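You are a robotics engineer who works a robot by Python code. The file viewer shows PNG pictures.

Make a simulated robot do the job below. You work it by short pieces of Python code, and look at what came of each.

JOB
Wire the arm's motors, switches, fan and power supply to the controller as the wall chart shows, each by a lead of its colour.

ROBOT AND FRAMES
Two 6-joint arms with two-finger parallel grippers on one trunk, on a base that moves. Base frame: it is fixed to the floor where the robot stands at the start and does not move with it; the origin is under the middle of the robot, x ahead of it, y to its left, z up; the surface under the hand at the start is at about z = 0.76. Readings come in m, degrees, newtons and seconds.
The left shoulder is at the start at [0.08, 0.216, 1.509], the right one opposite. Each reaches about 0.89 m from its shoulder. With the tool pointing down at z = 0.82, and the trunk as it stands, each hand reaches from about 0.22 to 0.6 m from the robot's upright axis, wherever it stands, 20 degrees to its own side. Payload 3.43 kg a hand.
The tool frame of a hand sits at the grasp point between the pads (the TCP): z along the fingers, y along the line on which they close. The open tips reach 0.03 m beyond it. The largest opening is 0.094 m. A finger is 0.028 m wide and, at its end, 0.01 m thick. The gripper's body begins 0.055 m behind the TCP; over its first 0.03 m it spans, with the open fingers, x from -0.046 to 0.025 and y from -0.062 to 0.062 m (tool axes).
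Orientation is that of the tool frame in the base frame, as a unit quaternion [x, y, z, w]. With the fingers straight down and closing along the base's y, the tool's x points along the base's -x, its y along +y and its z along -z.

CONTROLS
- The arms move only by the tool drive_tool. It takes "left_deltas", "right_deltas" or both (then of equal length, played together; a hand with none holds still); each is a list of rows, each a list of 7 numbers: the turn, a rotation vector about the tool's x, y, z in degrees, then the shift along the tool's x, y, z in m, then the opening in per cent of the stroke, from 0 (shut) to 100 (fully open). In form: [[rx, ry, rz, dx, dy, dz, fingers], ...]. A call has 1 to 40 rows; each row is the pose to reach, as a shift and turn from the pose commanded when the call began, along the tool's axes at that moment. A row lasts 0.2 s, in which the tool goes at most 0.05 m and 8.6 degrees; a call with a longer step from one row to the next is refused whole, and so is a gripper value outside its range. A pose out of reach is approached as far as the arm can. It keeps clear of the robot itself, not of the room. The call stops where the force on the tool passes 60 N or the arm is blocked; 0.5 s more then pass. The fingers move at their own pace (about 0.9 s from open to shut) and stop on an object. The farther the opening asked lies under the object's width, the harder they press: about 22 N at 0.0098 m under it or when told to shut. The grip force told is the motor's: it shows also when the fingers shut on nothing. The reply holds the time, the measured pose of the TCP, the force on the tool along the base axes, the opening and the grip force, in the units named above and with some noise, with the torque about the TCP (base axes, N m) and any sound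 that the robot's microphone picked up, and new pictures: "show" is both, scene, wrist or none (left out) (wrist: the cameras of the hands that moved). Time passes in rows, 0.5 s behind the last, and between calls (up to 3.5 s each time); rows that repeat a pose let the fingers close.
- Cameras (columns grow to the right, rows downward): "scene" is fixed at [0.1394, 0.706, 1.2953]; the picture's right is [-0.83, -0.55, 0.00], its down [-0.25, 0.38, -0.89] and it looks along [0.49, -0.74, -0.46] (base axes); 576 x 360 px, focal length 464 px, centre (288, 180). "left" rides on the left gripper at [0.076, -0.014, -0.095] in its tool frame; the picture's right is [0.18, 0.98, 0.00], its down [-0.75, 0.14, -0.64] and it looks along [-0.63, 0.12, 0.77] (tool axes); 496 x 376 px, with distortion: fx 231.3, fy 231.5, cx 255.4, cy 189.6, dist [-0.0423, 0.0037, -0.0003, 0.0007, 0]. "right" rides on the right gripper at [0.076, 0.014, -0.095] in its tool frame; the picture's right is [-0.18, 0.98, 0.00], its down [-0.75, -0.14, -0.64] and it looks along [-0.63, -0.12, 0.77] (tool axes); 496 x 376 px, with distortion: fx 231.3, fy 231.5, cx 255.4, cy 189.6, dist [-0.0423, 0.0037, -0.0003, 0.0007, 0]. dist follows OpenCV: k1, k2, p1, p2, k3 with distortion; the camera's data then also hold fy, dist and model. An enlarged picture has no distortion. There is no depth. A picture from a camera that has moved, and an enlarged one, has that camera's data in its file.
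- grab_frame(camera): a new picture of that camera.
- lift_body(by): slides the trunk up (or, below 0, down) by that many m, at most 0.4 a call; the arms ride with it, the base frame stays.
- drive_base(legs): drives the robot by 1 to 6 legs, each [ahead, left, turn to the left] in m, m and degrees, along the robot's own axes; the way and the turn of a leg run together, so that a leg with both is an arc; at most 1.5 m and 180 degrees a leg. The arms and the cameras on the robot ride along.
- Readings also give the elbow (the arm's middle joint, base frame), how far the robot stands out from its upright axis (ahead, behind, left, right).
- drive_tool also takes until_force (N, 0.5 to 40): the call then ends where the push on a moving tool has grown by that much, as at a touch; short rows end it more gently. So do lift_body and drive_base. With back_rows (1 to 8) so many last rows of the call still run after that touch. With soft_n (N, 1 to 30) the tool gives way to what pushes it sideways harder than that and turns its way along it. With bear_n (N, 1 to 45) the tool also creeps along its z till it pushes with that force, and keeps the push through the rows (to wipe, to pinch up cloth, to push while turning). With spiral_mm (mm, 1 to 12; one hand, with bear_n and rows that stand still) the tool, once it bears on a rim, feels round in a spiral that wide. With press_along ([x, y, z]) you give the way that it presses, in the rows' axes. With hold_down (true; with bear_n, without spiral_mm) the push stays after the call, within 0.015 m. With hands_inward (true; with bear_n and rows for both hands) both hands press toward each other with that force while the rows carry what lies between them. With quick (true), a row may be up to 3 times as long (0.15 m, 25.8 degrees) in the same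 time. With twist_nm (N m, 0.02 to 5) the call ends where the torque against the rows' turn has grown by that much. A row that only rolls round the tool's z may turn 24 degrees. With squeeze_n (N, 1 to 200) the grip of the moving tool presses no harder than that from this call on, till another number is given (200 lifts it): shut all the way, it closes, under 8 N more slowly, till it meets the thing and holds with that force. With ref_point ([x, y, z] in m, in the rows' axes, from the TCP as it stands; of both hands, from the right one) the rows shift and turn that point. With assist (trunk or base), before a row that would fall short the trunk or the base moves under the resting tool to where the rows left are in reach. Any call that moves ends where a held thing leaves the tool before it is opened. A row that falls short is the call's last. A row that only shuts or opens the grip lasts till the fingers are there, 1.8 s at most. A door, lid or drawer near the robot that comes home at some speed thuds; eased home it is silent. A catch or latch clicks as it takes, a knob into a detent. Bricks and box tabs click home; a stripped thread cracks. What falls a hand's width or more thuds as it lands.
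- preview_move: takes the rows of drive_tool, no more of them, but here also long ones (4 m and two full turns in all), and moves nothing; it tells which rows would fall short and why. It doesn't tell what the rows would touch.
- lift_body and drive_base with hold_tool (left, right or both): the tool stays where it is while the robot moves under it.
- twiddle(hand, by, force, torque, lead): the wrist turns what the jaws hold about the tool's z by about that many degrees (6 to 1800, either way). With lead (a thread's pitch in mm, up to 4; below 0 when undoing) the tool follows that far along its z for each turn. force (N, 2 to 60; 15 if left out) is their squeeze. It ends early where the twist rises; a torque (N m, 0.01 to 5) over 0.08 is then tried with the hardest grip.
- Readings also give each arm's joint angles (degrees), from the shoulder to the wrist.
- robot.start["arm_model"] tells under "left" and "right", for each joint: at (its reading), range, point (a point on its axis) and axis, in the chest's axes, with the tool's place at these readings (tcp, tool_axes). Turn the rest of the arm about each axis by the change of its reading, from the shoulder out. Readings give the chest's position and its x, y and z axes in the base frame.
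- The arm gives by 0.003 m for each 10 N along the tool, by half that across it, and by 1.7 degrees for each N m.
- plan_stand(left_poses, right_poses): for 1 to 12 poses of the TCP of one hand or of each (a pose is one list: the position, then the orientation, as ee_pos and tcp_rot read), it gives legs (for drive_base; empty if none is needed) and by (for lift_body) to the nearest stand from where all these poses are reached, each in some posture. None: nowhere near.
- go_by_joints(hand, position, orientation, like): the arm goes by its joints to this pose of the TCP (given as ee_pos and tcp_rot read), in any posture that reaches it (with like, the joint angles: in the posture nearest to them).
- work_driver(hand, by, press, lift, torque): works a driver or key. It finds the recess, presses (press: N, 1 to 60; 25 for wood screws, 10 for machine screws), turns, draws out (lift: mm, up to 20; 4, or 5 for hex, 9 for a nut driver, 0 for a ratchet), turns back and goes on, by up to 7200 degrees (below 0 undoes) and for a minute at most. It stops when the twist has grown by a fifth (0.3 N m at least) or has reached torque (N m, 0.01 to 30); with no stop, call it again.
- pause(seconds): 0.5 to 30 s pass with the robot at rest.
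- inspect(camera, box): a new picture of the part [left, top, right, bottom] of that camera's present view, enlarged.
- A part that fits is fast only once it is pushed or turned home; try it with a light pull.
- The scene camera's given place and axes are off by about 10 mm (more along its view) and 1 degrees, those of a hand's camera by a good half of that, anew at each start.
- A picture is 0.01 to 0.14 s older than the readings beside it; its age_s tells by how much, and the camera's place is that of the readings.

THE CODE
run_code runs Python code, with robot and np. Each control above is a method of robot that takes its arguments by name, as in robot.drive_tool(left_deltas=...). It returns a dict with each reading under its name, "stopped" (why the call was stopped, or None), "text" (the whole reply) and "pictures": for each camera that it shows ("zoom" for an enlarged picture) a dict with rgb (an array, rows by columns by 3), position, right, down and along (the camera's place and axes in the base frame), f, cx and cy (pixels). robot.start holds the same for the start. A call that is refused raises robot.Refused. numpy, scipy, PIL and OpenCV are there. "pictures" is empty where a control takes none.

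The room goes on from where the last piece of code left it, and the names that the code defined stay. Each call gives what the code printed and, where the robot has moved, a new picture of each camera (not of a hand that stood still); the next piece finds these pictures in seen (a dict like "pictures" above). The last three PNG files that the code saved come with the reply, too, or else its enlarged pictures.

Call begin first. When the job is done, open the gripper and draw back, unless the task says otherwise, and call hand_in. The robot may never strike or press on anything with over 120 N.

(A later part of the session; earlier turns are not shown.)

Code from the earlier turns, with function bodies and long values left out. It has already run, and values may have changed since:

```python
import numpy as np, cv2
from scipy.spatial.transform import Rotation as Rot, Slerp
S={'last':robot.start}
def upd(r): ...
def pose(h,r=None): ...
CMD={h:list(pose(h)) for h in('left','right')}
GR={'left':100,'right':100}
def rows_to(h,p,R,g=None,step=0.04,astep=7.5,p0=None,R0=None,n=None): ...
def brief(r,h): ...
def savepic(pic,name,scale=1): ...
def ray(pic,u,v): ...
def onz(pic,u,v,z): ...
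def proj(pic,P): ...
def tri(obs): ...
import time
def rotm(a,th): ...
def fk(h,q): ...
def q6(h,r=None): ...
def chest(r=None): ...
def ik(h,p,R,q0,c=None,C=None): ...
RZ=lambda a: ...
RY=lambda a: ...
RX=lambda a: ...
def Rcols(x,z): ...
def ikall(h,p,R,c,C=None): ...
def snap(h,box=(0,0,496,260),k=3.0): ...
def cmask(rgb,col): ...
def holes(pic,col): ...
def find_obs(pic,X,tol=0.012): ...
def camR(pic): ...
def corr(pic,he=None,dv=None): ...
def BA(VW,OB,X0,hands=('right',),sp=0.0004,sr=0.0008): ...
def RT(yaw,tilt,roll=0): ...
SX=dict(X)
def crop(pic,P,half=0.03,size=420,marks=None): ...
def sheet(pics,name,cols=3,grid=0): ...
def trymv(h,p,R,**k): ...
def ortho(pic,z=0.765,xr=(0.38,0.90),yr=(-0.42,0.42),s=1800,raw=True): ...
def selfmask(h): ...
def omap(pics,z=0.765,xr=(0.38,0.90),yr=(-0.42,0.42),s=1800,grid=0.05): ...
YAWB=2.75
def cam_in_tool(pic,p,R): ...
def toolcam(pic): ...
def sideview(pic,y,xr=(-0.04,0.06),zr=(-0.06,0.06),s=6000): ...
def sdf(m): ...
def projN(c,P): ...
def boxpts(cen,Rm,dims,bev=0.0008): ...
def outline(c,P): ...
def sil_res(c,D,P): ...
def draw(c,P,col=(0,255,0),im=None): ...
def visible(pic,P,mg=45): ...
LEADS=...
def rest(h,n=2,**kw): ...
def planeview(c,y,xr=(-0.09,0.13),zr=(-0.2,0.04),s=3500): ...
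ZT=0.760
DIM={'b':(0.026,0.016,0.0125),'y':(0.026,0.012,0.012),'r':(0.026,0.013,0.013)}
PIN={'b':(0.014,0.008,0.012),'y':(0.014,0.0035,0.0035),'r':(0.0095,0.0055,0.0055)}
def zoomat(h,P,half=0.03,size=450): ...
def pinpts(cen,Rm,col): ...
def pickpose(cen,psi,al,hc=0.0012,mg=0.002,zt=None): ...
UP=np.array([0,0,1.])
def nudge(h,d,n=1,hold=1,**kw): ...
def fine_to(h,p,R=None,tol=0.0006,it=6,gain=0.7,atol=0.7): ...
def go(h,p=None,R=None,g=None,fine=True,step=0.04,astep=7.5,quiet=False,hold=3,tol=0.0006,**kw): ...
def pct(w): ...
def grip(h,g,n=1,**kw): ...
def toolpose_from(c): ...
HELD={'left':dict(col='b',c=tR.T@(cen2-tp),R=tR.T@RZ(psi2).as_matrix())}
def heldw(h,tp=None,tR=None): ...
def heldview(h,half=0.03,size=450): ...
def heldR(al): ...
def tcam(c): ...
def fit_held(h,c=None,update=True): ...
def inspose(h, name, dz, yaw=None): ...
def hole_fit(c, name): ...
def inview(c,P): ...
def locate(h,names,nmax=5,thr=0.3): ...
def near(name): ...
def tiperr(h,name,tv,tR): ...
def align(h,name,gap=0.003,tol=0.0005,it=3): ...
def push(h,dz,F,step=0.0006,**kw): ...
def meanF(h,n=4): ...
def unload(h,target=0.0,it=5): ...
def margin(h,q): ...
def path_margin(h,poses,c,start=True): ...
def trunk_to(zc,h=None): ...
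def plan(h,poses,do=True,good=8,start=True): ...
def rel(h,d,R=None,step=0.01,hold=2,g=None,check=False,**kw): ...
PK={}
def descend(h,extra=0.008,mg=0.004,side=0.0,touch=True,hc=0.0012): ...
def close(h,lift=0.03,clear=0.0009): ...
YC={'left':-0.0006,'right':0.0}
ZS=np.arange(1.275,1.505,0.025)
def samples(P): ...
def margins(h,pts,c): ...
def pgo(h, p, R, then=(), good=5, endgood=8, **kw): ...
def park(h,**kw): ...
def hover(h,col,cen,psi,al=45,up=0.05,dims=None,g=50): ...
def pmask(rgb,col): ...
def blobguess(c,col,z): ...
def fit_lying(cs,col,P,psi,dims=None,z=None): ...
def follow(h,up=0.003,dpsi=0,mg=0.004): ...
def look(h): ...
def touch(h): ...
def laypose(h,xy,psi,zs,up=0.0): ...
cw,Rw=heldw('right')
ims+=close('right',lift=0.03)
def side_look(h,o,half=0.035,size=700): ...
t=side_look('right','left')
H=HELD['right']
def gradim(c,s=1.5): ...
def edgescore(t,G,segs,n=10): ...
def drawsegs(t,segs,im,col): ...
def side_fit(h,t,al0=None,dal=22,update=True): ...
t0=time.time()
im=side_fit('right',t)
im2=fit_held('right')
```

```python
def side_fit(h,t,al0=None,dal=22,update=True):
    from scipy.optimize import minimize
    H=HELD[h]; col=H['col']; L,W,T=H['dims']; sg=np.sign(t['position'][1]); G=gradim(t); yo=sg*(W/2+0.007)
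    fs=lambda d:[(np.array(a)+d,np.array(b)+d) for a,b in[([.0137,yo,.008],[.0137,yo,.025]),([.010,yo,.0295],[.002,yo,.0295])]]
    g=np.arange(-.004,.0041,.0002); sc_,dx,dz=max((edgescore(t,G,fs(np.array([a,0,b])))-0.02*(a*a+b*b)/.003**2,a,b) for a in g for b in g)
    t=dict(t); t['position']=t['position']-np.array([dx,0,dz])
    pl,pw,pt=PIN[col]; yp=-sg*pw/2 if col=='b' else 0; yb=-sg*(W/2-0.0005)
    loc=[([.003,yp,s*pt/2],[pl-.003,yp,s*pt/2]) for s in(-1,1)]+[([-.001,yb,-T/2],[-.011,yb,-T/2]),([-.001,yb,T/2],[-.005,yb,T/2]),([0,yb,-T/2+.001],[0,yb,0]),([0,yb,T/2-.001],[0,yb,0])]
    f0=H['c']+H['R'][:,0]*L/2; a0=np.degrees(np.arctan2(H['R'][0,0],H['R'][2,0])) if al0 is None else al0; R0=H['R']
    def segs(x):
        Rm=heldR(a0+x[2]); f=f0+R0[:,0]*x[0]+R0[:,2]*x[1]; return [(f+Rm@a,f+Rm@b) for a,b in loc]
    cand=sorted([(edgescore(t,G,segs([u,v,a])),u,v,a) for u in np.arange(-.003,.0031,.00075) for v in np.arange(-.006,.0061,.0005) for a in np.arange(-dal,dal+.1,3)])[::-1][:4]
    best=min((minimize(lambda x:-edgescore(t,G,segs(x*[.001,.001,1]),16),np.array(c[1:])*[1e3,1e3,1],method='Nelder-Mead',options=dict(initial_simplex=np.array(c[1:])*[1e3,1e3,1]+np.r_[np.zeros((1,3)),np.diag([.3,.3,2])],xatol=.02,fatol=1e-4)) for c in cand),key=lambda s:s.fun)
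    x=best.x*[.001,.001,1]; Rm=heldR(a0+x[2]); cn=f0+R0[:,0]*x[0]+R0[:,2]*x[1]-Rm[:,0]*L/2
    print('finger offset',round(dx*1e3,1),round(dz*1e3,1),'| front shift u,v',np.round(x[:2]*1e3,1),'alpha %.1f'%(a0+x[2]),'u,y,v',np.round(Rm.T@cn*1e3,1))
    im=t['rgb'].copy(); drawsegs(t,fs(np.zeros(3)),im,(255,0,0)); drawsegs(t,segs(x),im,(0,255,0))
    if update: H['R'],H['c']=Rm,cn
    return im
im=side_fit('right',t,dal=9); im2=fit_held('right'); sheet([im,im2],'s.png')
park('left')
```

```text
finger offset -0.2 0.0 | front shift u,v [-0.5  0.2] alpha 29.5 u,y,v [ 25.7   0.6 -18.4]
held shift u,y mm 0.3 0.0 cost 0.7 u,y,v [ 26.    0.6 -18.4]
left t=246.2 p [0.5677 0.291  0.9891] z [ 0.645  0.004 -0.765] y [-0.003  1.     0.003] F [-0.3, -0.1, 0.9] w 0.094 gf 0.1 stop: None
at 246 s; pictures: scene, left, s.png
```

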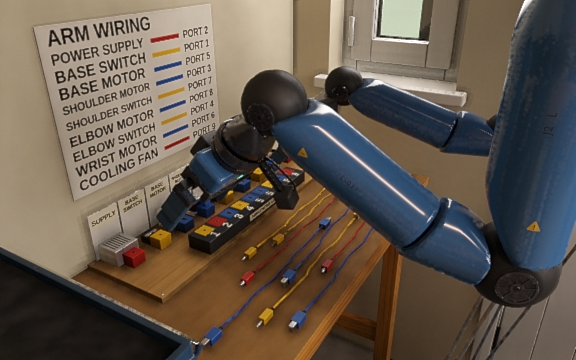

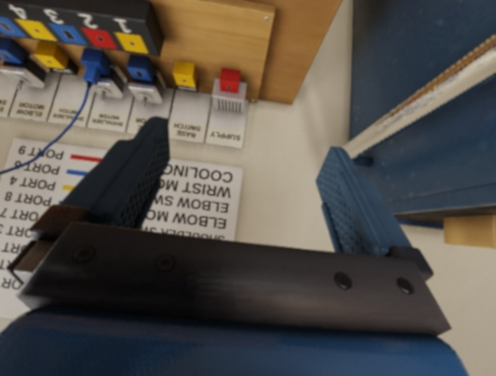

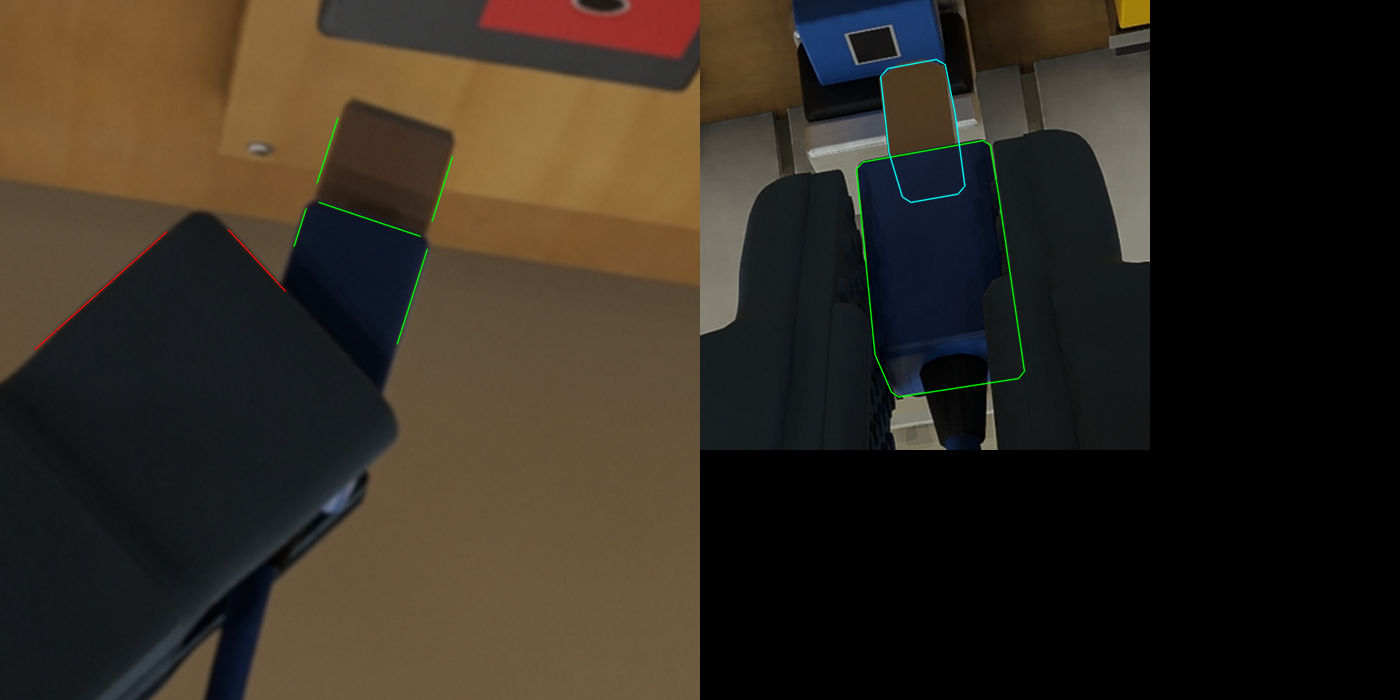

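```python
def align(h,name,gap=0.003,tol=0.0005,it=4):
    for i in range(it):
        tv,tR,ims=locate(h,near(name),nmax=4); e=tiperr(h,name,tv,tR)
        d=np.r_[-e[:2],gap-e[2]]
        if np.linalg.norm(d[:2])<tol and abs(d[2])<0.0012: break
        if i<it-1:
            r=nudge(h,d*np.array([.85,.85,1]),n=max(1,int(np.linalg.norm(d)/0.004)),hold=3,until_force=5)
            if r['stopped']: print('!!',r['stopped']); break
    return e,ims
def approach(h,name,dz=0.026,high=0.05,yaw=None):
    p,R=inspose(h,name,dz,yaw)
    pgo(h,p+high*UP,R,then=[(p,R),(p-(dz+0.008)*UP,R)],fine=False,step=0.025)
    go(h,p,R,step=0.008,fine=False,until_force=6); 
    ims=[cv2.resize(fit_held(h),(390,390))]; tv,tR,im2=locate(h,near(name),nmax=4); tiperr(h,name,tv,tR); print(meanF(h),q6(h))
    return ims+im2
ims=approach('right','P3'); sheet(ims,'s.png',cols=5)
r=robot.inspect(camera='scene',box=[110,90,370,280]); savepic(r['pictures']['zoom'],'a.png')
```

```text
right t=248.3 p [0.7051 0.0582 0.9165] z [ 0.494  0.018 -0.869] y [-0.046  0.999 -0.006] F [0.9, 0.3, 0.5] w 0.0148 gf 21.6 stop: None
right t=251.0 p [0.7055 0.0584 0.8668] z [ 0.491  0.029 -0.871] y [-0.054  0.999  0.002] F [0.4, -0.3, 0.6] w 0.0148 gf 21.8 stop: None
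held shift u,y mm 0.1 0.0 cost 21.1 u,y,v [ 26.1   0.6 -18.4]
locate ['P3', 'P2', 'P4', 'D3'] vis-pic [-0.3  0.1 -0.3] vis-ee [ 0.5  1.1 -0.7] maxres 0.7
tip-hole mm [ 0.8  0.9 11.7] lean deg [-0.1  0.2] yaw err 0.3
[ 0.14  0.03 -0.51] [-32.3  24.4  74.3 -14.5 -73.   30.3]
at 252 s; pictures: scene, right, s.png, a.png
```

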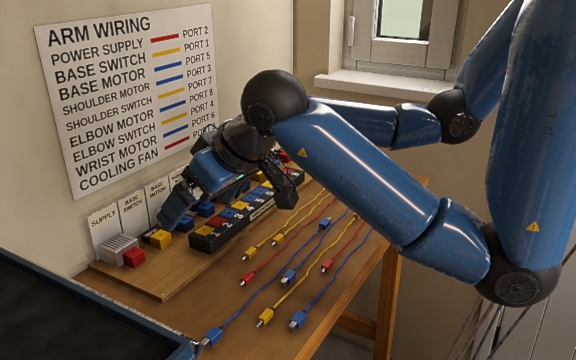

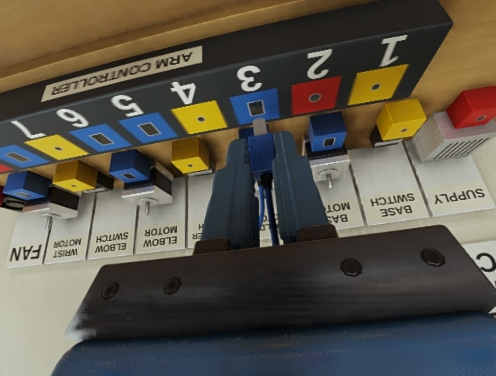

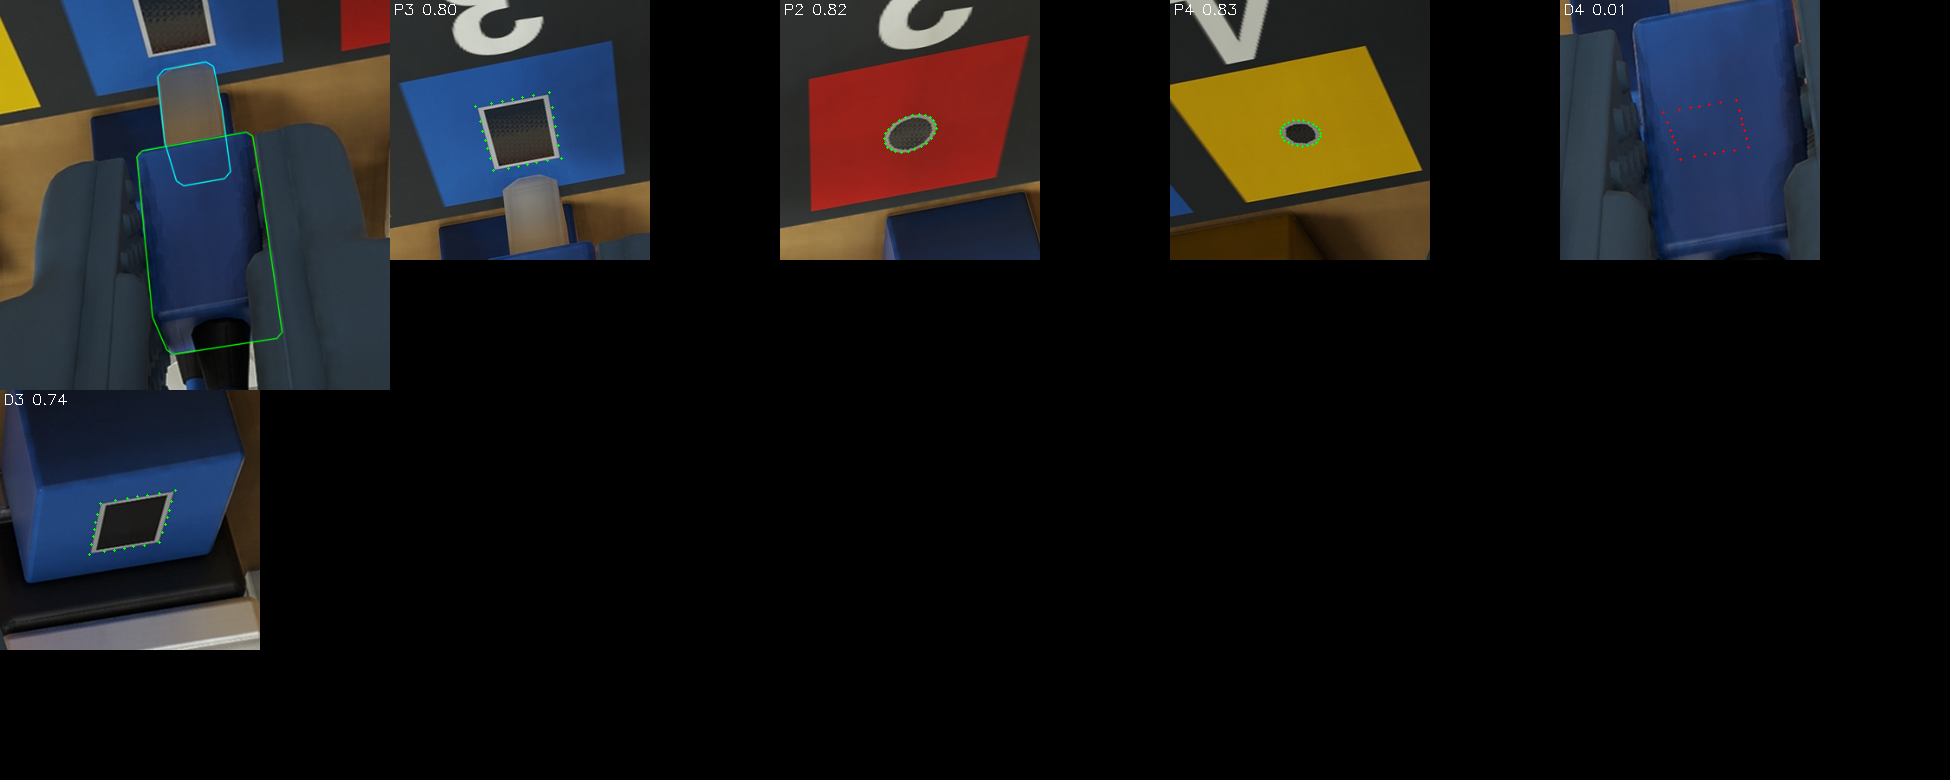

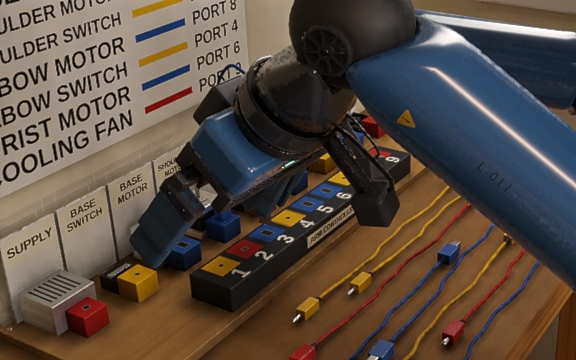

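```python
DONE=['D4']
def near(name): return [k for k in sorted(SX,key=lambda k:np.linalg.norm((SX[k]-SX[name])*[0.6,1,1])) if k not in DONE]
def heard(r): return [l for l in r['text'].split('\n') if l.startswith('heard')]
def push(h,dz,F,step=0.0006,**kw):
    n=int(min(40,np.ceil(dz/step))); p0=pose(h)[0]
    r=nudge(h,[0,0,-dz],n=n,hold=0,until_force=F,**kw); p1=pose(h)[0]
    print('push moved',np.round((p1-p0)*1e3,1),'F',r[h+'_wrist_force'],'w',r[h+'_gripper_width'],'|','force stop' if r['stopped'] else None,heard(r),[l for l in r['text'].split('\n') if 'reach' in l])
    return r
def depth(h,name):
    tv,tR,ims=locate(h,[k for k in near(name) if k!=name],nmax=4); return -tiperr(h,name,tv,tR)[2]
def insert(h,name,F2=14):
    e,ims=align(h,name); pl=PIN[HELD[h]['col']][0]
    r=push(h,e[2]+pl+0.003,5); snap_=bool(heard(r)); d=depth(h,name)
    if d<0.003: print('NOT IN'); return False
    r=push(h,max(pl-d,0)+0.008,F2); snap_=snap_ or bool(heard(r)); F=meanF(h); d=depth(h,name); print('snap',snap_,'depth %.1f of %.1f'%(d*1e3,pl*1e3),'F',F)
    return snap_
def unload(h,target=0.0,it=6,tol=0.9):
    for i in range(it):
        F=meanF(h); d=F-np.array([0,0,target])
        if abs(d[2])<tol and np.linalg.norm(d[:2])<2.5: break
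        r=nudge(h,np.clip(d*np.array([0.0002,0.0002,0.00042]),-0.006,0.006),n=2,hold=1)
        if heard(r): print(heard(r))
    print('  F',F,'z',pose(h)[0][2]); return F
def release(h,name,extra=0.008,back=0.045):
    unload(h,-2.0,tol=1.1); d=depth(h,name); unload(h,0)
    grip(h,pct(HELD[h]['dims'][1]+extra),n=3); DONE.append(name)
    p,R=pose(h); r=rel(h,-back*R.apply([0,0,1])+0.008*UP,step=0.01,until_force=5); print(heard(r)); brief(r,h)
ok=insert('right','P3'); c,im=heldview('right'); sheet([im],'s.png')
```

```text
locate ['P3', 'P2', 'P4', 'D3'] vis-pic [-0.3  0.  -0.3] vis-ee [ 0.5  1.2 -0.7] maxres 0.8
tip-hole mm [ 0.8  1.  11.8] lean deg [-0.1  0.2] yaw err 0.3
locate ['P3', 'P2', 'P4', 'D3'] vis-pic [ 0.5 -0.5 -0.3] vis-ee [-1.2  0.8 -0.6] maxres 0.5
tip-hole mm [ 0.3 -0.1  1.9] lean deg [-0.1  0.1] yaw err 0.2
push moved [ -1.4  -0.3 -10.4] F [0.8, -0.8, 1.0] w 0.0148 | force stop [] []
locate ['P2', 'P4', 'D3', 'P1'] vis-pic [ 0.1  0.6 -0.9] vis-ee [-0.1  1.   0.2] maxres 1.0
tip-hole mm [ 0.3 -0.3 -7.6] lean deg [0.3 0. ] yaw err 0.1
push moved [-0.2  0.5 -5.2] F [-2.2, -3.6, 12.6] w 0.0148 | None ['heard: snap'] []
locate ['P2', 'P4', 'D3', 'P1'] vis-pic [-0.3 -0.8 -0.3] vis-ee [-0.3  0.8 -0.7] maxres 0.6
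tip-hole mm [  0.5  -0.1 -13.5] lean deg [ 0.9 -0. ] yaw err 0.1
snap True depth 13.5 of 13.0 F [-2.13 -3.14 12.61]
at 264 s; pictures: scene, right, s.png
```

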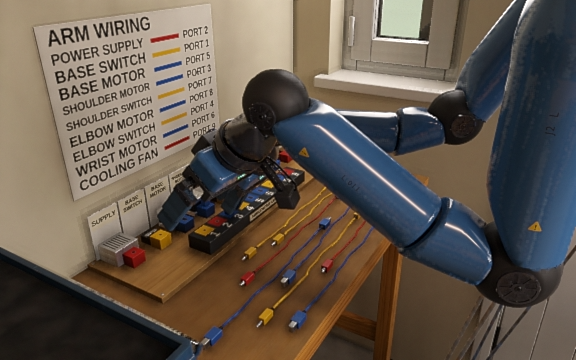

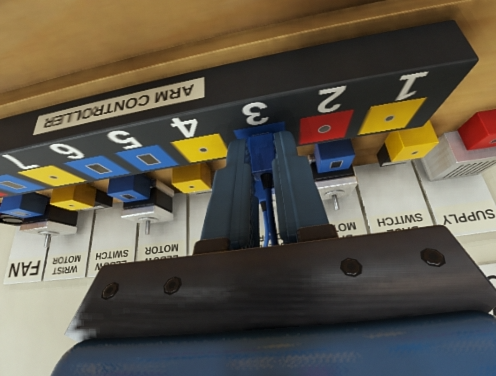

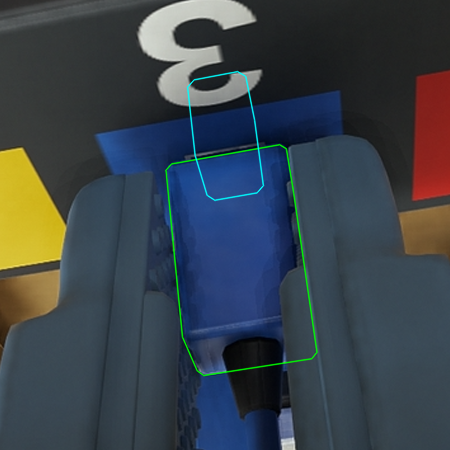

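```python
release('right','P3')
pgo('right',[0.60,0.02,0.95],RT(0,42),g=100,fine=False)
r=rest('right',8)
pv=snap('right',k=2); savepic(pv,'a.png')
pgo('left',[0.50,0.33,1.0],RT(20,45),fine=False)
r=robot.inspect(camera='scene',box=[110,70,370,280]); savepic(r['pictures']['zoom'],'b.png')
```

```text
F [-1.75 -0.44 -2.48] z 0.8427
locate ['P2', 'P4', 'D3', 'P1'] vis-pic [-0.2 -0.8 -1.1] vis-ee [ 0.5  0.3 -1.7] maxres 1.7
tip-hole mm [  0.3  -0.2 -13.3] lean deg [ 0.1 -0. ] yaw err 0.1
  F [-0.8   0.16 -4.18] z 0.8427
[]
right t=284.8 p [0.6841 0.0563 0.8888] z [ 0.489  0.027 -0.872] y [-0.054  0.999  0.   ] F [0.1, -0.8, 0.3] w 0.0241 gf 0.0 stop: None
right t=286.1 p [0.6    0.0227 0.9496] z [ 0.673 -0.005 -0.74 ] y [0.008 1.    0.001] F [0.1, 0.5, 0.5] w 0.0932 gf 0.1 stop: None
trunk [0.1001, -0.0007, 1.4224] None
left t=291.5 p [0.5008 0.3285 1.0006] z [ 0.666  0.242 -0.705] y [-0.34   0.941  0.002] F [0.2, 0.5, 0.1] w 0.094 gf 0.1 stop: None
at 292 s; pictures: scene, right, left, a.png, b.png
```

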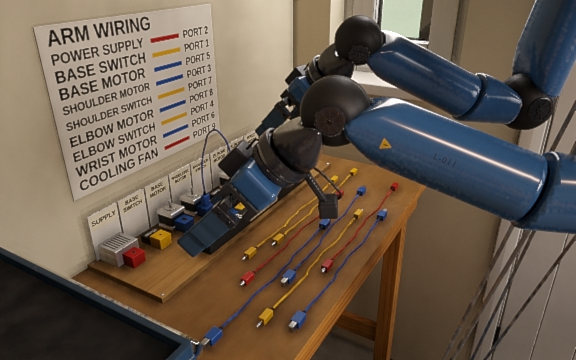

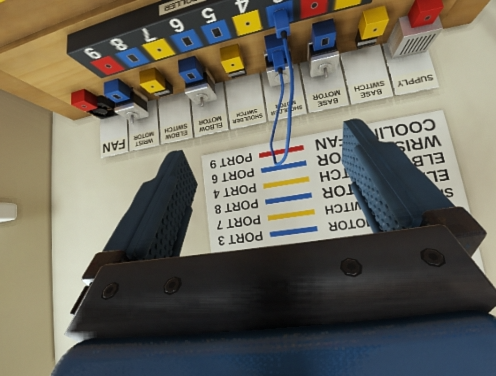

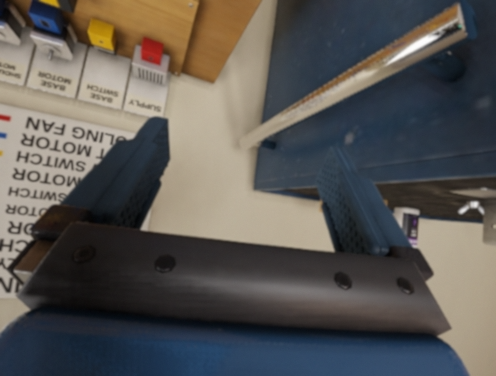

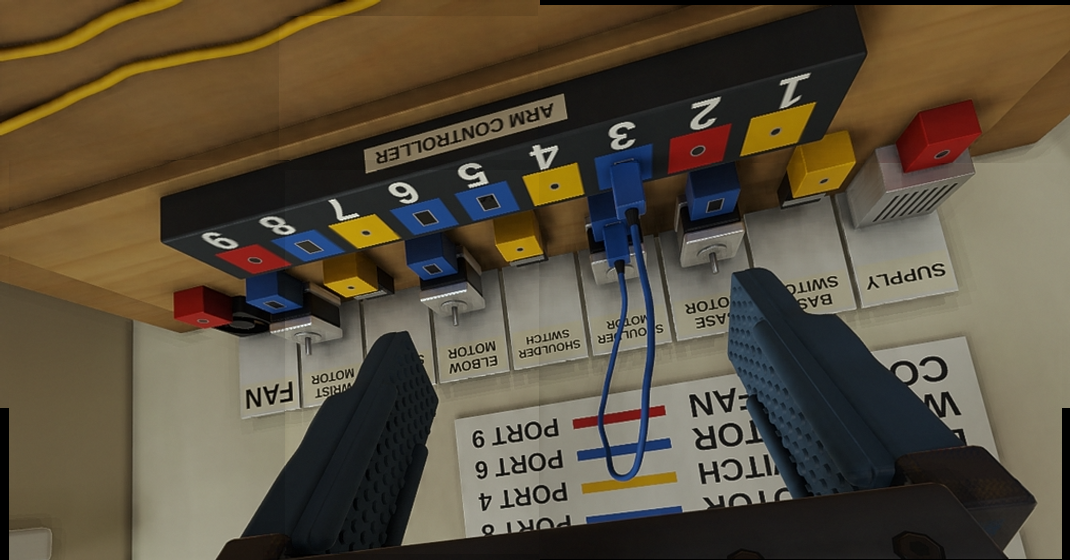

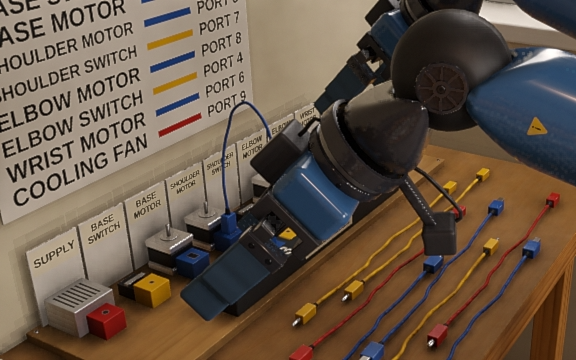

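```python
ACT=set()
def interp(a,b,f): return np.array(a[0])+(np.array(b[0])-np.array(a[0]))*f, a[1]*Rot.from_rotvec((a[1].inv()*b[1]).as_rotvec()*f)
def go2(T,step=0.035,astep=7.5,hold=2,quiet=False,**kw):
    n=1
    for h,(p,R) in T.items():
        CMD[h]=list(pose(h)); n=max(n,len(rows_to(h,p,R,step=step,astep=astep)))
    A={}
    for h,(p,R) in T.items(): rows=rows_to(h,p,R,n=n); A[h+'_deltas']=rows+[rows[-1]]*hold
    t=robot.preview_move(**A)['text']
    if 'every row is in reach' not in t or 'short' in t: raise RuntimeError('preview: '+t)
    r=upd(robot.drive_tool(**A,**kw))
    if r['stopped'] or 'out of reach' in r['text']: print('!!',r['stopped'],[l for l in r['text'].split('\n') if 'reach' in l])
    if heard(r): print(heard(r))
    if not quiet:
        for h in T: brief(r,h)
    return r
def trunk_to(zc,hs):
    by=float(zc-S['last']['chest position'][2]); hs=set([hs]) if isinstance(hs,str) else set(hs)
    if abs(by)<0.008: return
    r=upd(robot.lift_body(by=by,hold_tool='both' if len(hs)==2 else list(hs)[0])); print('trunk',r['chest position'][2],r['stopped'])
def pgo2(T,then=None,good=5,endgood=8,dry=False,**kw):
    then=then or {}; hs=sorted(set(T)|ACT); P0={h:pose(h) for h in hs}; T1={h:(np.array(T[h][0],float),T[h][1]) if h in T else P0[h] for h in hs}
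    n=max(samples([P0[h],T1[h]])[1][1] for h in hs); pts={h:[interp(P0[h],T1[h],i/n) for i in range(n+1)] for h in hs}
    ext={h:samples([T1[h]]+list(then.get(h,[])))[0] for h in hs}; c=chest()[0].copy(); z0=c[2]
    def ev(z):
        ms=[]
        for h in hs:
            cc=np.r_[c[:2],z]
            m=margins(h,pts[h]+ext[h],cc) if h in T else np.r_[np.full(n,margins(h,[P0[h]],cc)[0]),margins(h,[P0[h]]+ext[h],cc)]
            ms.append(np.r_[m[:n+1],m[n:].min()])
        return np.min(ms,0)
    m=ev(z0); ch=[]
    if not(m[1:n+1].min()>=good and m[-1]>=endgood):
        zs=np.r_[z0,ZS]; M=np.array([m]+[ev(z) for z in ZS]); M[0,0]=max(M[0,0],good); em=M[:,-1]; M=M[:,:-1]
        th=np.maximum(np.minimum(M.max(0)-2,good),0.5); ok=M>=th; endok=em>=max(min(em.max()-2,endgood),0.5)
        if not endok.any() or not ok.any(0).all(): raise RuntimeError('no trunk height: %s'%np.round(M.max(0),0)+' end %s'%np.round(em,0))
        cost=np.full((n+1,len(zs)),1e9); back={}; cost[0,0]=0
        for i in range(n+1):
            if i>0:
                for k in range(len(zs)):
                    if ok[k,i] and cost[i-1,k]<1e8: cost[i,k]=cost[i-1,k]+0.01*max(0,12-M[k,i]); back[i,k]=(i-1,k)
            c0=cost[i].copy()
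            for k in range(len(zs)):
                if not ok[k,i]: continue
                j=int(np.argmin(c0+abs(zs-zs[k])*3)); cc=c0[j]+abs(zs[j]-zs[k])*3+1
                if cc<cost[i,k]: cost[i,k]=cc; back[i,k]=(i,j)
        fin=np.where(endok,cost[n]+0.05*np.maximum(0,14-em),1e9); k=int(fin.argmin())
        if fin[k]>1e8: raise RuntimeError('no staged path: %s'%np.round(M.max(0),0))
        st=(n,k)
        while st!=(0,0):
            b=back[st]
            if b[0]==st[0]: ch.append((st[0],zs[st[1]]))
            st=b
    if dry: print('stages',ch[::-1],'of',n); return
    done=0
    for i,z in ch[::-1]:
        if i>done:
            r=go2({h:pts[h][i] for h in T},**{**kw,'quiet':True,'hold':0}); done=i
            if r['stopped']: return r
        trunk_to(z,hs)
    return go2({h:T1[h] for h in T},**kw)
def hover(h,col,cen,psi,al=45,up=0.05,dims=None,g=50):
    cen=np.r_[cen[:2],ZT+(dims or DIM[col])[2]/2]; p,R=pickpose(cen,psi,al,mg=0.004); GR[h]=g
    pgo2({h:(p+up*UP,R)},then={h:[(p-0.008*UP,R)]})
    PK[h]=dict(col=col,cen=cen,psi=psi,al=al,dims=dims or DIM[col]); return look(h)
park('left')
pgo2({'right':([0.50,-0.16,0.93],RT(45,0))})
ims=hover('right','b',LEADS[9][2],-87.3); print(q6('right')); sheet(ims,'s.png')
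```

```text
left t=292.5 p [0.573  0.2897 1.064 ] z [ 0.638  0.001 -0.77 ] y [0.003 1.    0.003] F [0.5, 0.1, 0.6] w 0.094 gf 0.0 stop: None
trunk 1.4743 None
right t=296.3 p [ 0.5007 -0.1628  0.93  ] z [-0.002  0.004 -1.   ] y [-0.714  0.7    0.004] F [-0.1, -0.2, 0.2] w 0.0932 gf 0.1 stop: None
right t=298.6 p [ 0.4662 -0.1393  0.8438] z [ 0.03  -0.71  -0.704] y [-0.999 -0.042 -0.001] F [0.7, 0.9, -0.7] w 0.0467 gf 0.0 stop: None
plug at [ 0.4675 -0.1655  0.7662] psi -86.9 res 0.06
  plug in tool u,y,v [ 24.9   0.4 -76.4] hand psi -87.7
[ -38.3    4.3   68.9  -35.9 -101.3  -52.1]
at 299 s; pictures: scene, right, left, s.png
```

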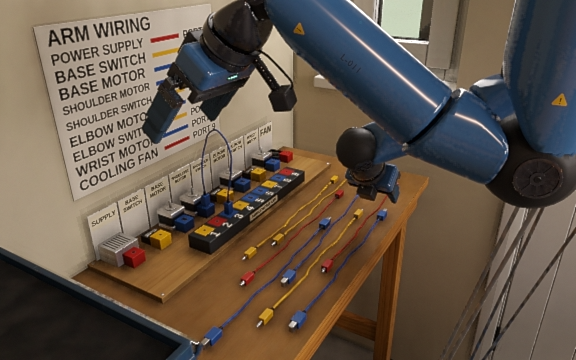

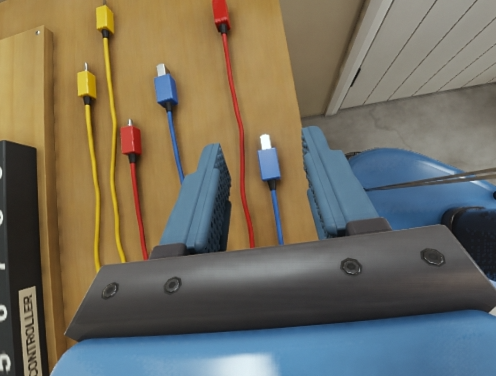

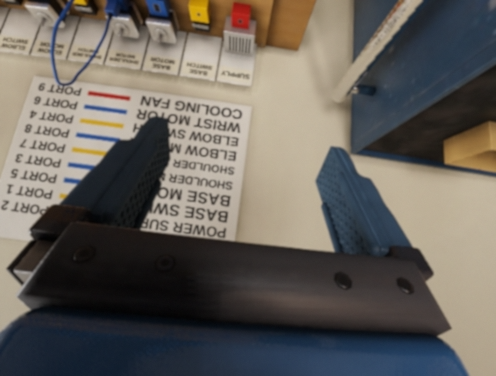

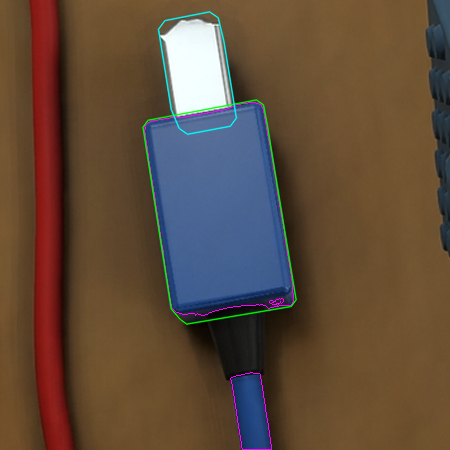

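```python
def touch(h):
    r=nudge(h,[0,0,-0.009],n=15,hold=0,until_force=2.5); print('touch',r['stopped'] is not None,pose(h)[0],r[h+'_wrist_force'],[l for l in r['text'].split('\n') if 'reach' in l])
    if r['stopped'] is None: raise RuntimeError('no touch')
    nudge(h,[0,0,0.001],hold=2)
def take(h,extra=0.008,side=0.0,lift=0.025):
    ims=descend(h,extra=extra,side=side,touch=False)
    if S['last']['stopped']: sheet(ims,'s.png'); raise RuntimeError('early touch')
    touch(h); ims=ims[-1:]+close(h,lift=lift); ACT.add(h); return ims
def about_plug(h,R,d):
    cw,Rw=heldw(h); return cw+np.array(d)-R.apply(HELD[h]['c']),R
def upright(h):
    s=1 if h=='right' else -1; psi=PK[h]['psi']
    return pgo2({h:about_plug(h,RT(psi-180,0),[0,0.018*s,0.01])})
ims=take('right'); upright('right'); sheet(ims,'s.png')
pgo2({'left':([0.47,0.22,0.93],RT(-45,0))})
ims=hover('left','b',LEADS[9][1],92.7); print(q6('left')); sheet(ims,'t.png')
```

```text
plug at [ 0.4672 -0.1651  0.7662] psi -87.1 res 0.05
  plug in tool u,y,v [ 22.1  -0.3 -44.3]
plug at [ 0.4682 -0.1663  0.7662] psi -86.8 res 0.11
  plug in tool u,y,v [ 21.8  -0.9 -29.1]
touch True [ 0.4666 -0.1448  0.7908] [0.4, -0.8, 0.2] []
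plug at [ 0.4681 -0.1662  0.7662] psi -87.1 res 0.13
al 45.0 u,y,v [ 21.5  -0.4 -25.4] v by touch -24.9 by readings -25.1
width 0.015 21.7 [-0.15, 0.08, 0.47]
right t=308.1 p [ 0.4662 -0.1441  0.8183] z [ 0.033 -0.706 -0.707] y [-0.999 -0.046 -0.001] F [-0.4, 0.2, -0.3] w 0.015 gf 22.3 stop: None
held shift u,y mm -0.5 -0.3 cost 1.6 u,y,v [ 21.    0.4 -25. ]
right t=310.0 p [ 0.4685 -0.1503  0.8353] z [-0.006 -0.    -1.   ] y [-0.998 -0.055  0.006] F [0.6, 0.8, -0.4] w 0.015 gf 22.5 stop: None
left t=312.3 p [0.4703 0.2203 0.9276] z [-0.002  0.001 -1.   ] y [ 0.704  0.71  -0.001] F [0.5, -0.7, 0.3] w 0.094 gf 0.0 stop: None
left t=314.6 p [0.4491 0.1963 0.8441] z [-0.03   0.705 -0.708] y [ 0.999  0.042 -0.001] F [0.3, 0.1, 0.3] w 0.0468 gf 0.0 stop: None
plug at [0.4485 0.2185 0.7662] psi 92.6 res 0.04
  plug in tool u,y,v [ 21.4   0.4 -77.9] hand psi 92.6
[ -30.7   -1.9   76.3  -37.  -100.5  -55. ]
at 315 s; pictures: scene, right, left, s.png, t.png
```

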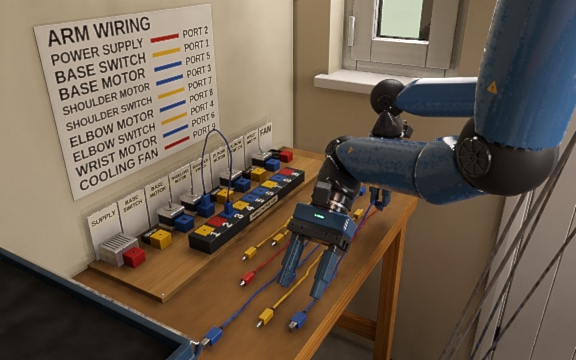

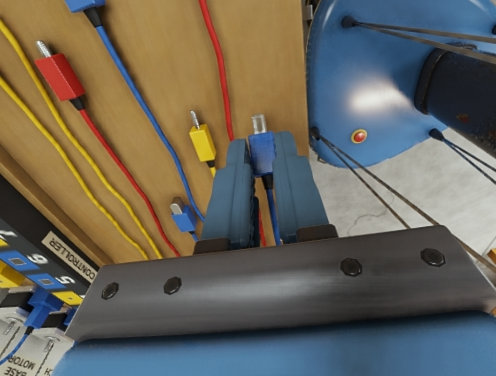

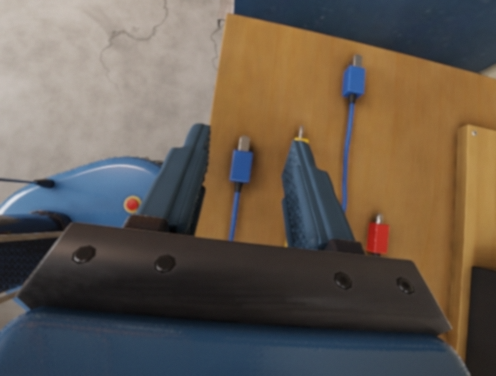

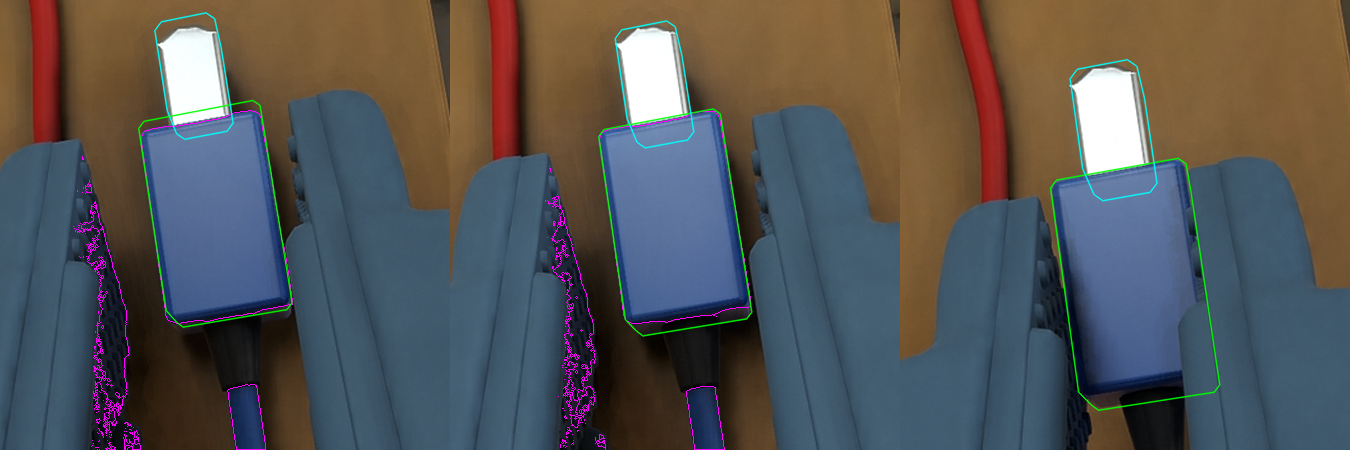

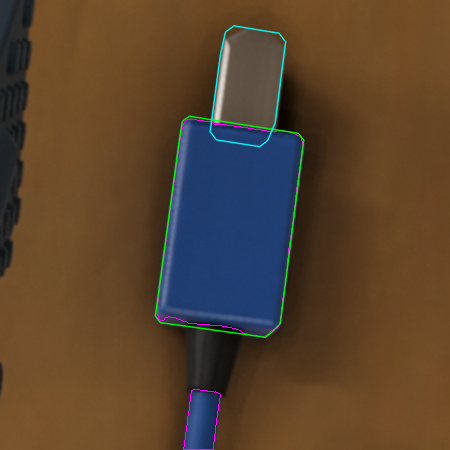

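```python
def plugpose(h,cw,R): return np.array(cw)-R.apply(HELD[h]['c']),R
def Rins(h,yaw=None): return inspose(h,'P1',0,yaw)[1]
def boots():
    b=[heldw(h)[0]-0.023*heldw(h)[1][:,0] for h in('left','right')]; return np.linalg.norm(b[0]-b[1])
def lift_both(x,ym,sep=0.23,z=0.88):
    cl,cr=heldw('left')[0],heldw('right')[0]; m=(cl+cr)/2; d=(cl-cr); d[2]=0; d/=np.linalg.norm(d); m[2]=0.835
    pgo2({'left':plugpose('left',m+d*0.155,RT(PK['left']['psi']-180,0)),'right':plugpose('right',m-d*0.155,RT(PK['right']['psi']-180,0))},quiet=True,until_force=None) if False else pgo2({'left':plugpose('left',m+d*0.155,RT(PK['left']['psi']-180,0)),'right':plugpose('right',m-d*0.155,RT(PK['right']['psi']-180,0))},quiet=True)
    print('boots',boots())
    pgo2({'left':plugpose('left',[x,ym+sep/2,z],Rins('left')),'right':plugpose('right',[x,ym-sep/2,z],Rins('right'))}); print('boots',boots())
ims=take('left'); sheet(ims,'s.png')
lift_both(0.64,-0.12)
sheet([fit_held('left'),fit_held('right')],'t.png')
```

```text
plug at [0.4485 0.2196 0.7662] psi 92.6 res 0.04
  plug in tool u,y,v [ 22.   -0.3 -45.2]
plug at [0.4492 0.2195 0.7662] psi 92.3 res 0.18
  plug in tool u,y,v [ 22.4  -0.4 -29. ]
touch True [0.4498 0.1955 0.7914] [-0.2, 0.5, 0.9] []
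plug at [0.4488 0.2197 0.7662] psi 92.3 res 0.11
al 45.0 u,y,v [ 22.8  -0.4 -26.6] v by touch -24.9 by readings -26.1
width 0.0148 22.0 [-0.42, 0.03, 0.0]
left t=324.1 p [0.4494 0.1958 0.8159] z [-0.037  0.705 -0.708] y [0.999 0.052 0.   ] F [-0.1, 0.1, 0.3] w 0.0148 gf 21.5 stop: None
held shift u,y mm -1.2 0.3 cost 3.9 u,y,v [ 21.6  -0.3 -25.5]
boots 0.27774484535115346
left t=329.3 p [ 0.6144 -0.005   0.9028] z [ 0.71   0.025 -0.704] y [-0.038  0.999 -0.003] F [0.1, 0.6, -0.6] w 0.0148 gf 22.0 stop: None
right t=329.3 p [ 0.6139 -0.233   0.9011] z [ 0.707  0.041 -0.706] y [-0.054  0.999  0.004] F [-0.5, -0.1, 0.0] w 0.015 gf 21.9 stop: None
boots 0.22834120691231438
held shift u,y mm -0.0 -0.1 cost 0.9 u,y,v [ 21.6  -0.4 -25.5]
held shift u,y mm -0.0 0.1 cost 2.4 u,y,v [ 21.    0.5 -25. ]
at 329 s; pictures: scene, right, left, s.png, t.png
```

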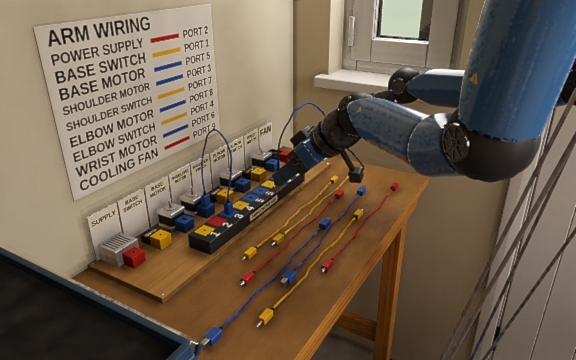

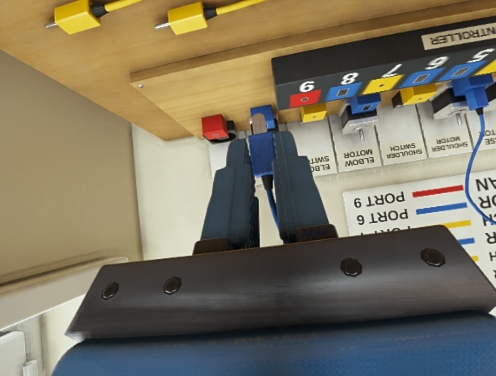

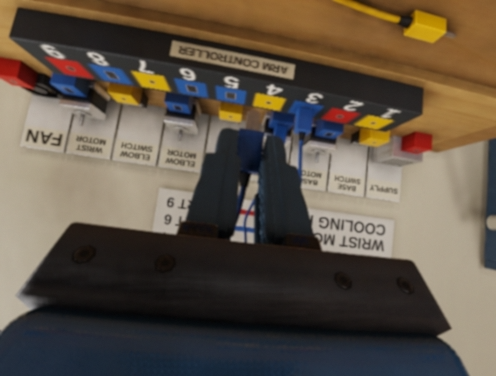

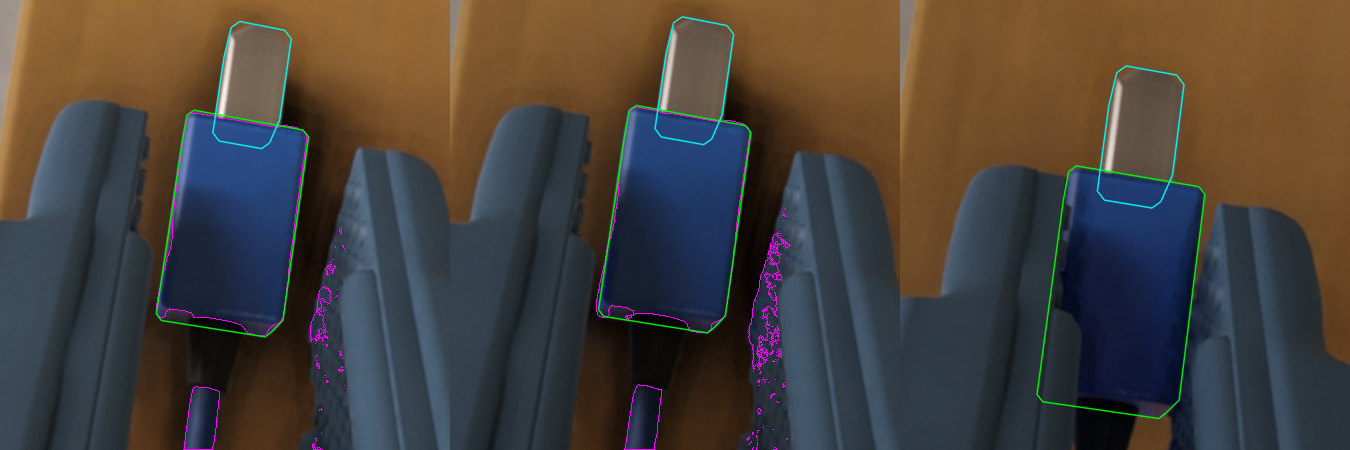

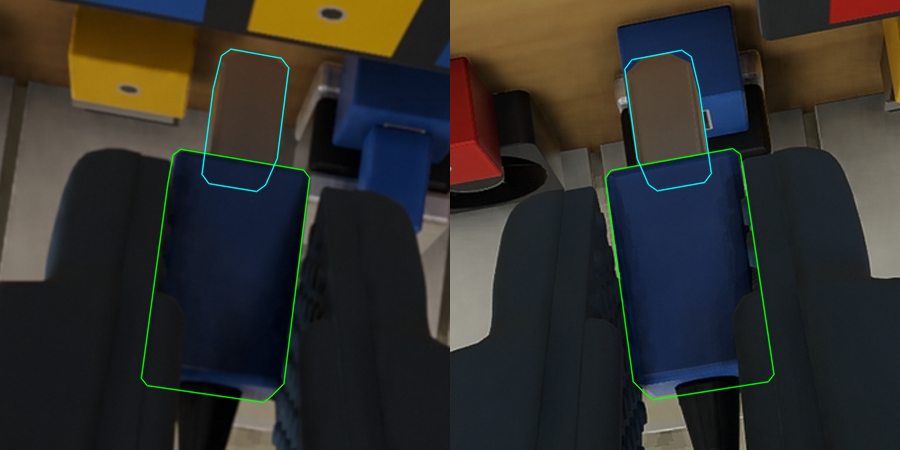

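```python
def other(h): return 'left' if h=='right' else 'right'
def approach(h,name,wait=None,dz=0.026,high=0.025,yaw=None,back=0.0):
    p,R=inspose(h,name,dz,yaw); T={h:(p+high*UP,R)}
    if wait is not None: o=other(h); T[o]=plugpose(o,wait,Rins(o))
    r=pgo2(T,then={h:[(p,R),(p-(dz+0.010)*UP,R)]},step=0.02,until_force=6)
    if r['stopped']: raise RuntimeError('stopped on the way')
    r=go(h,p,R,step=0.008,fine=False,until_force=6,quiet=True)
    if r['stopped']: raise RuntimeError('stopped on the way down')
    if len(ACT)==2: print('boots',boots())
    ims=[cv2.resize(fit_held(h,update=False),(260,260))]; tv,tR,im2=locate(h,near(name),nmax=4); tiperr(h,name,tv,tR); print(meanF(h),q6(h))
    return ims+im2
pgo2({'left':plugpose('left',[0.68,-0.09,0.88],Rins('left')),'right':plugpose('right',[0.66,-0.29,0.88],Rins('right'))})
ims=approach('left','D6',wait=[0.69,-0.28,0.88]); sheet(ims,'s.png',cols=6)
```

```text
left t=330.8 p [ 0.654  -0.0935  0.9024] z [ 0.707  0.033 -0.707] y [-0.05   0.999 -0.004] F [0.0, -0.1, -0.1] w 0.0148 gf 21.5 stop: None
right t=330.8 p [ 0.6365 -0.2915  0.9007] z [ 0.71   0.031 -0.704] y [-0.045  0.999 -0.001] F [0.7, -0.1, 0.2] w 0.015 gf 22.6 stop: None
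trunk 1.2993 None
left t=339.5 p [ 0.776  -0.0875  0.8803] z [ 0.705  0.038 -0.708] y [-0.051  0.999  0.003] F [-0.4, -1.0, -1.1] w 0.0148 gf 21.8 stop: None
right t=339.5 p [ 0.6647 -0.2813  0.8992] z [ 0.705  0.036 -0.708] y [-0.045  0.999  0.005] F [1.5, -0.7, -0.3] w 0.015 gf 22.5 stop: None
boots 0.22758180943123257
held shift u,y mm -0.1 -0.1 cost 0.4 u,y,v [ 21.5  -0.5 -25.5]
locate ['D6', 'P6', 'D5', 'D7'] vis-pic [-2. -0. -0.] vis-ee [ 0.7  0.1 -0.4] maxres 0.8
tip-hole mm [ 0.7 -0.6 13.1] lean deg [-0.3  0. ] yaw err 0.1
[-0.09  0.09 -0.1 ] [-34.6  33.6  60.3 -30.1 -59.4  45. ]
at 342 s; pictures: scene, right, left, s.png
```

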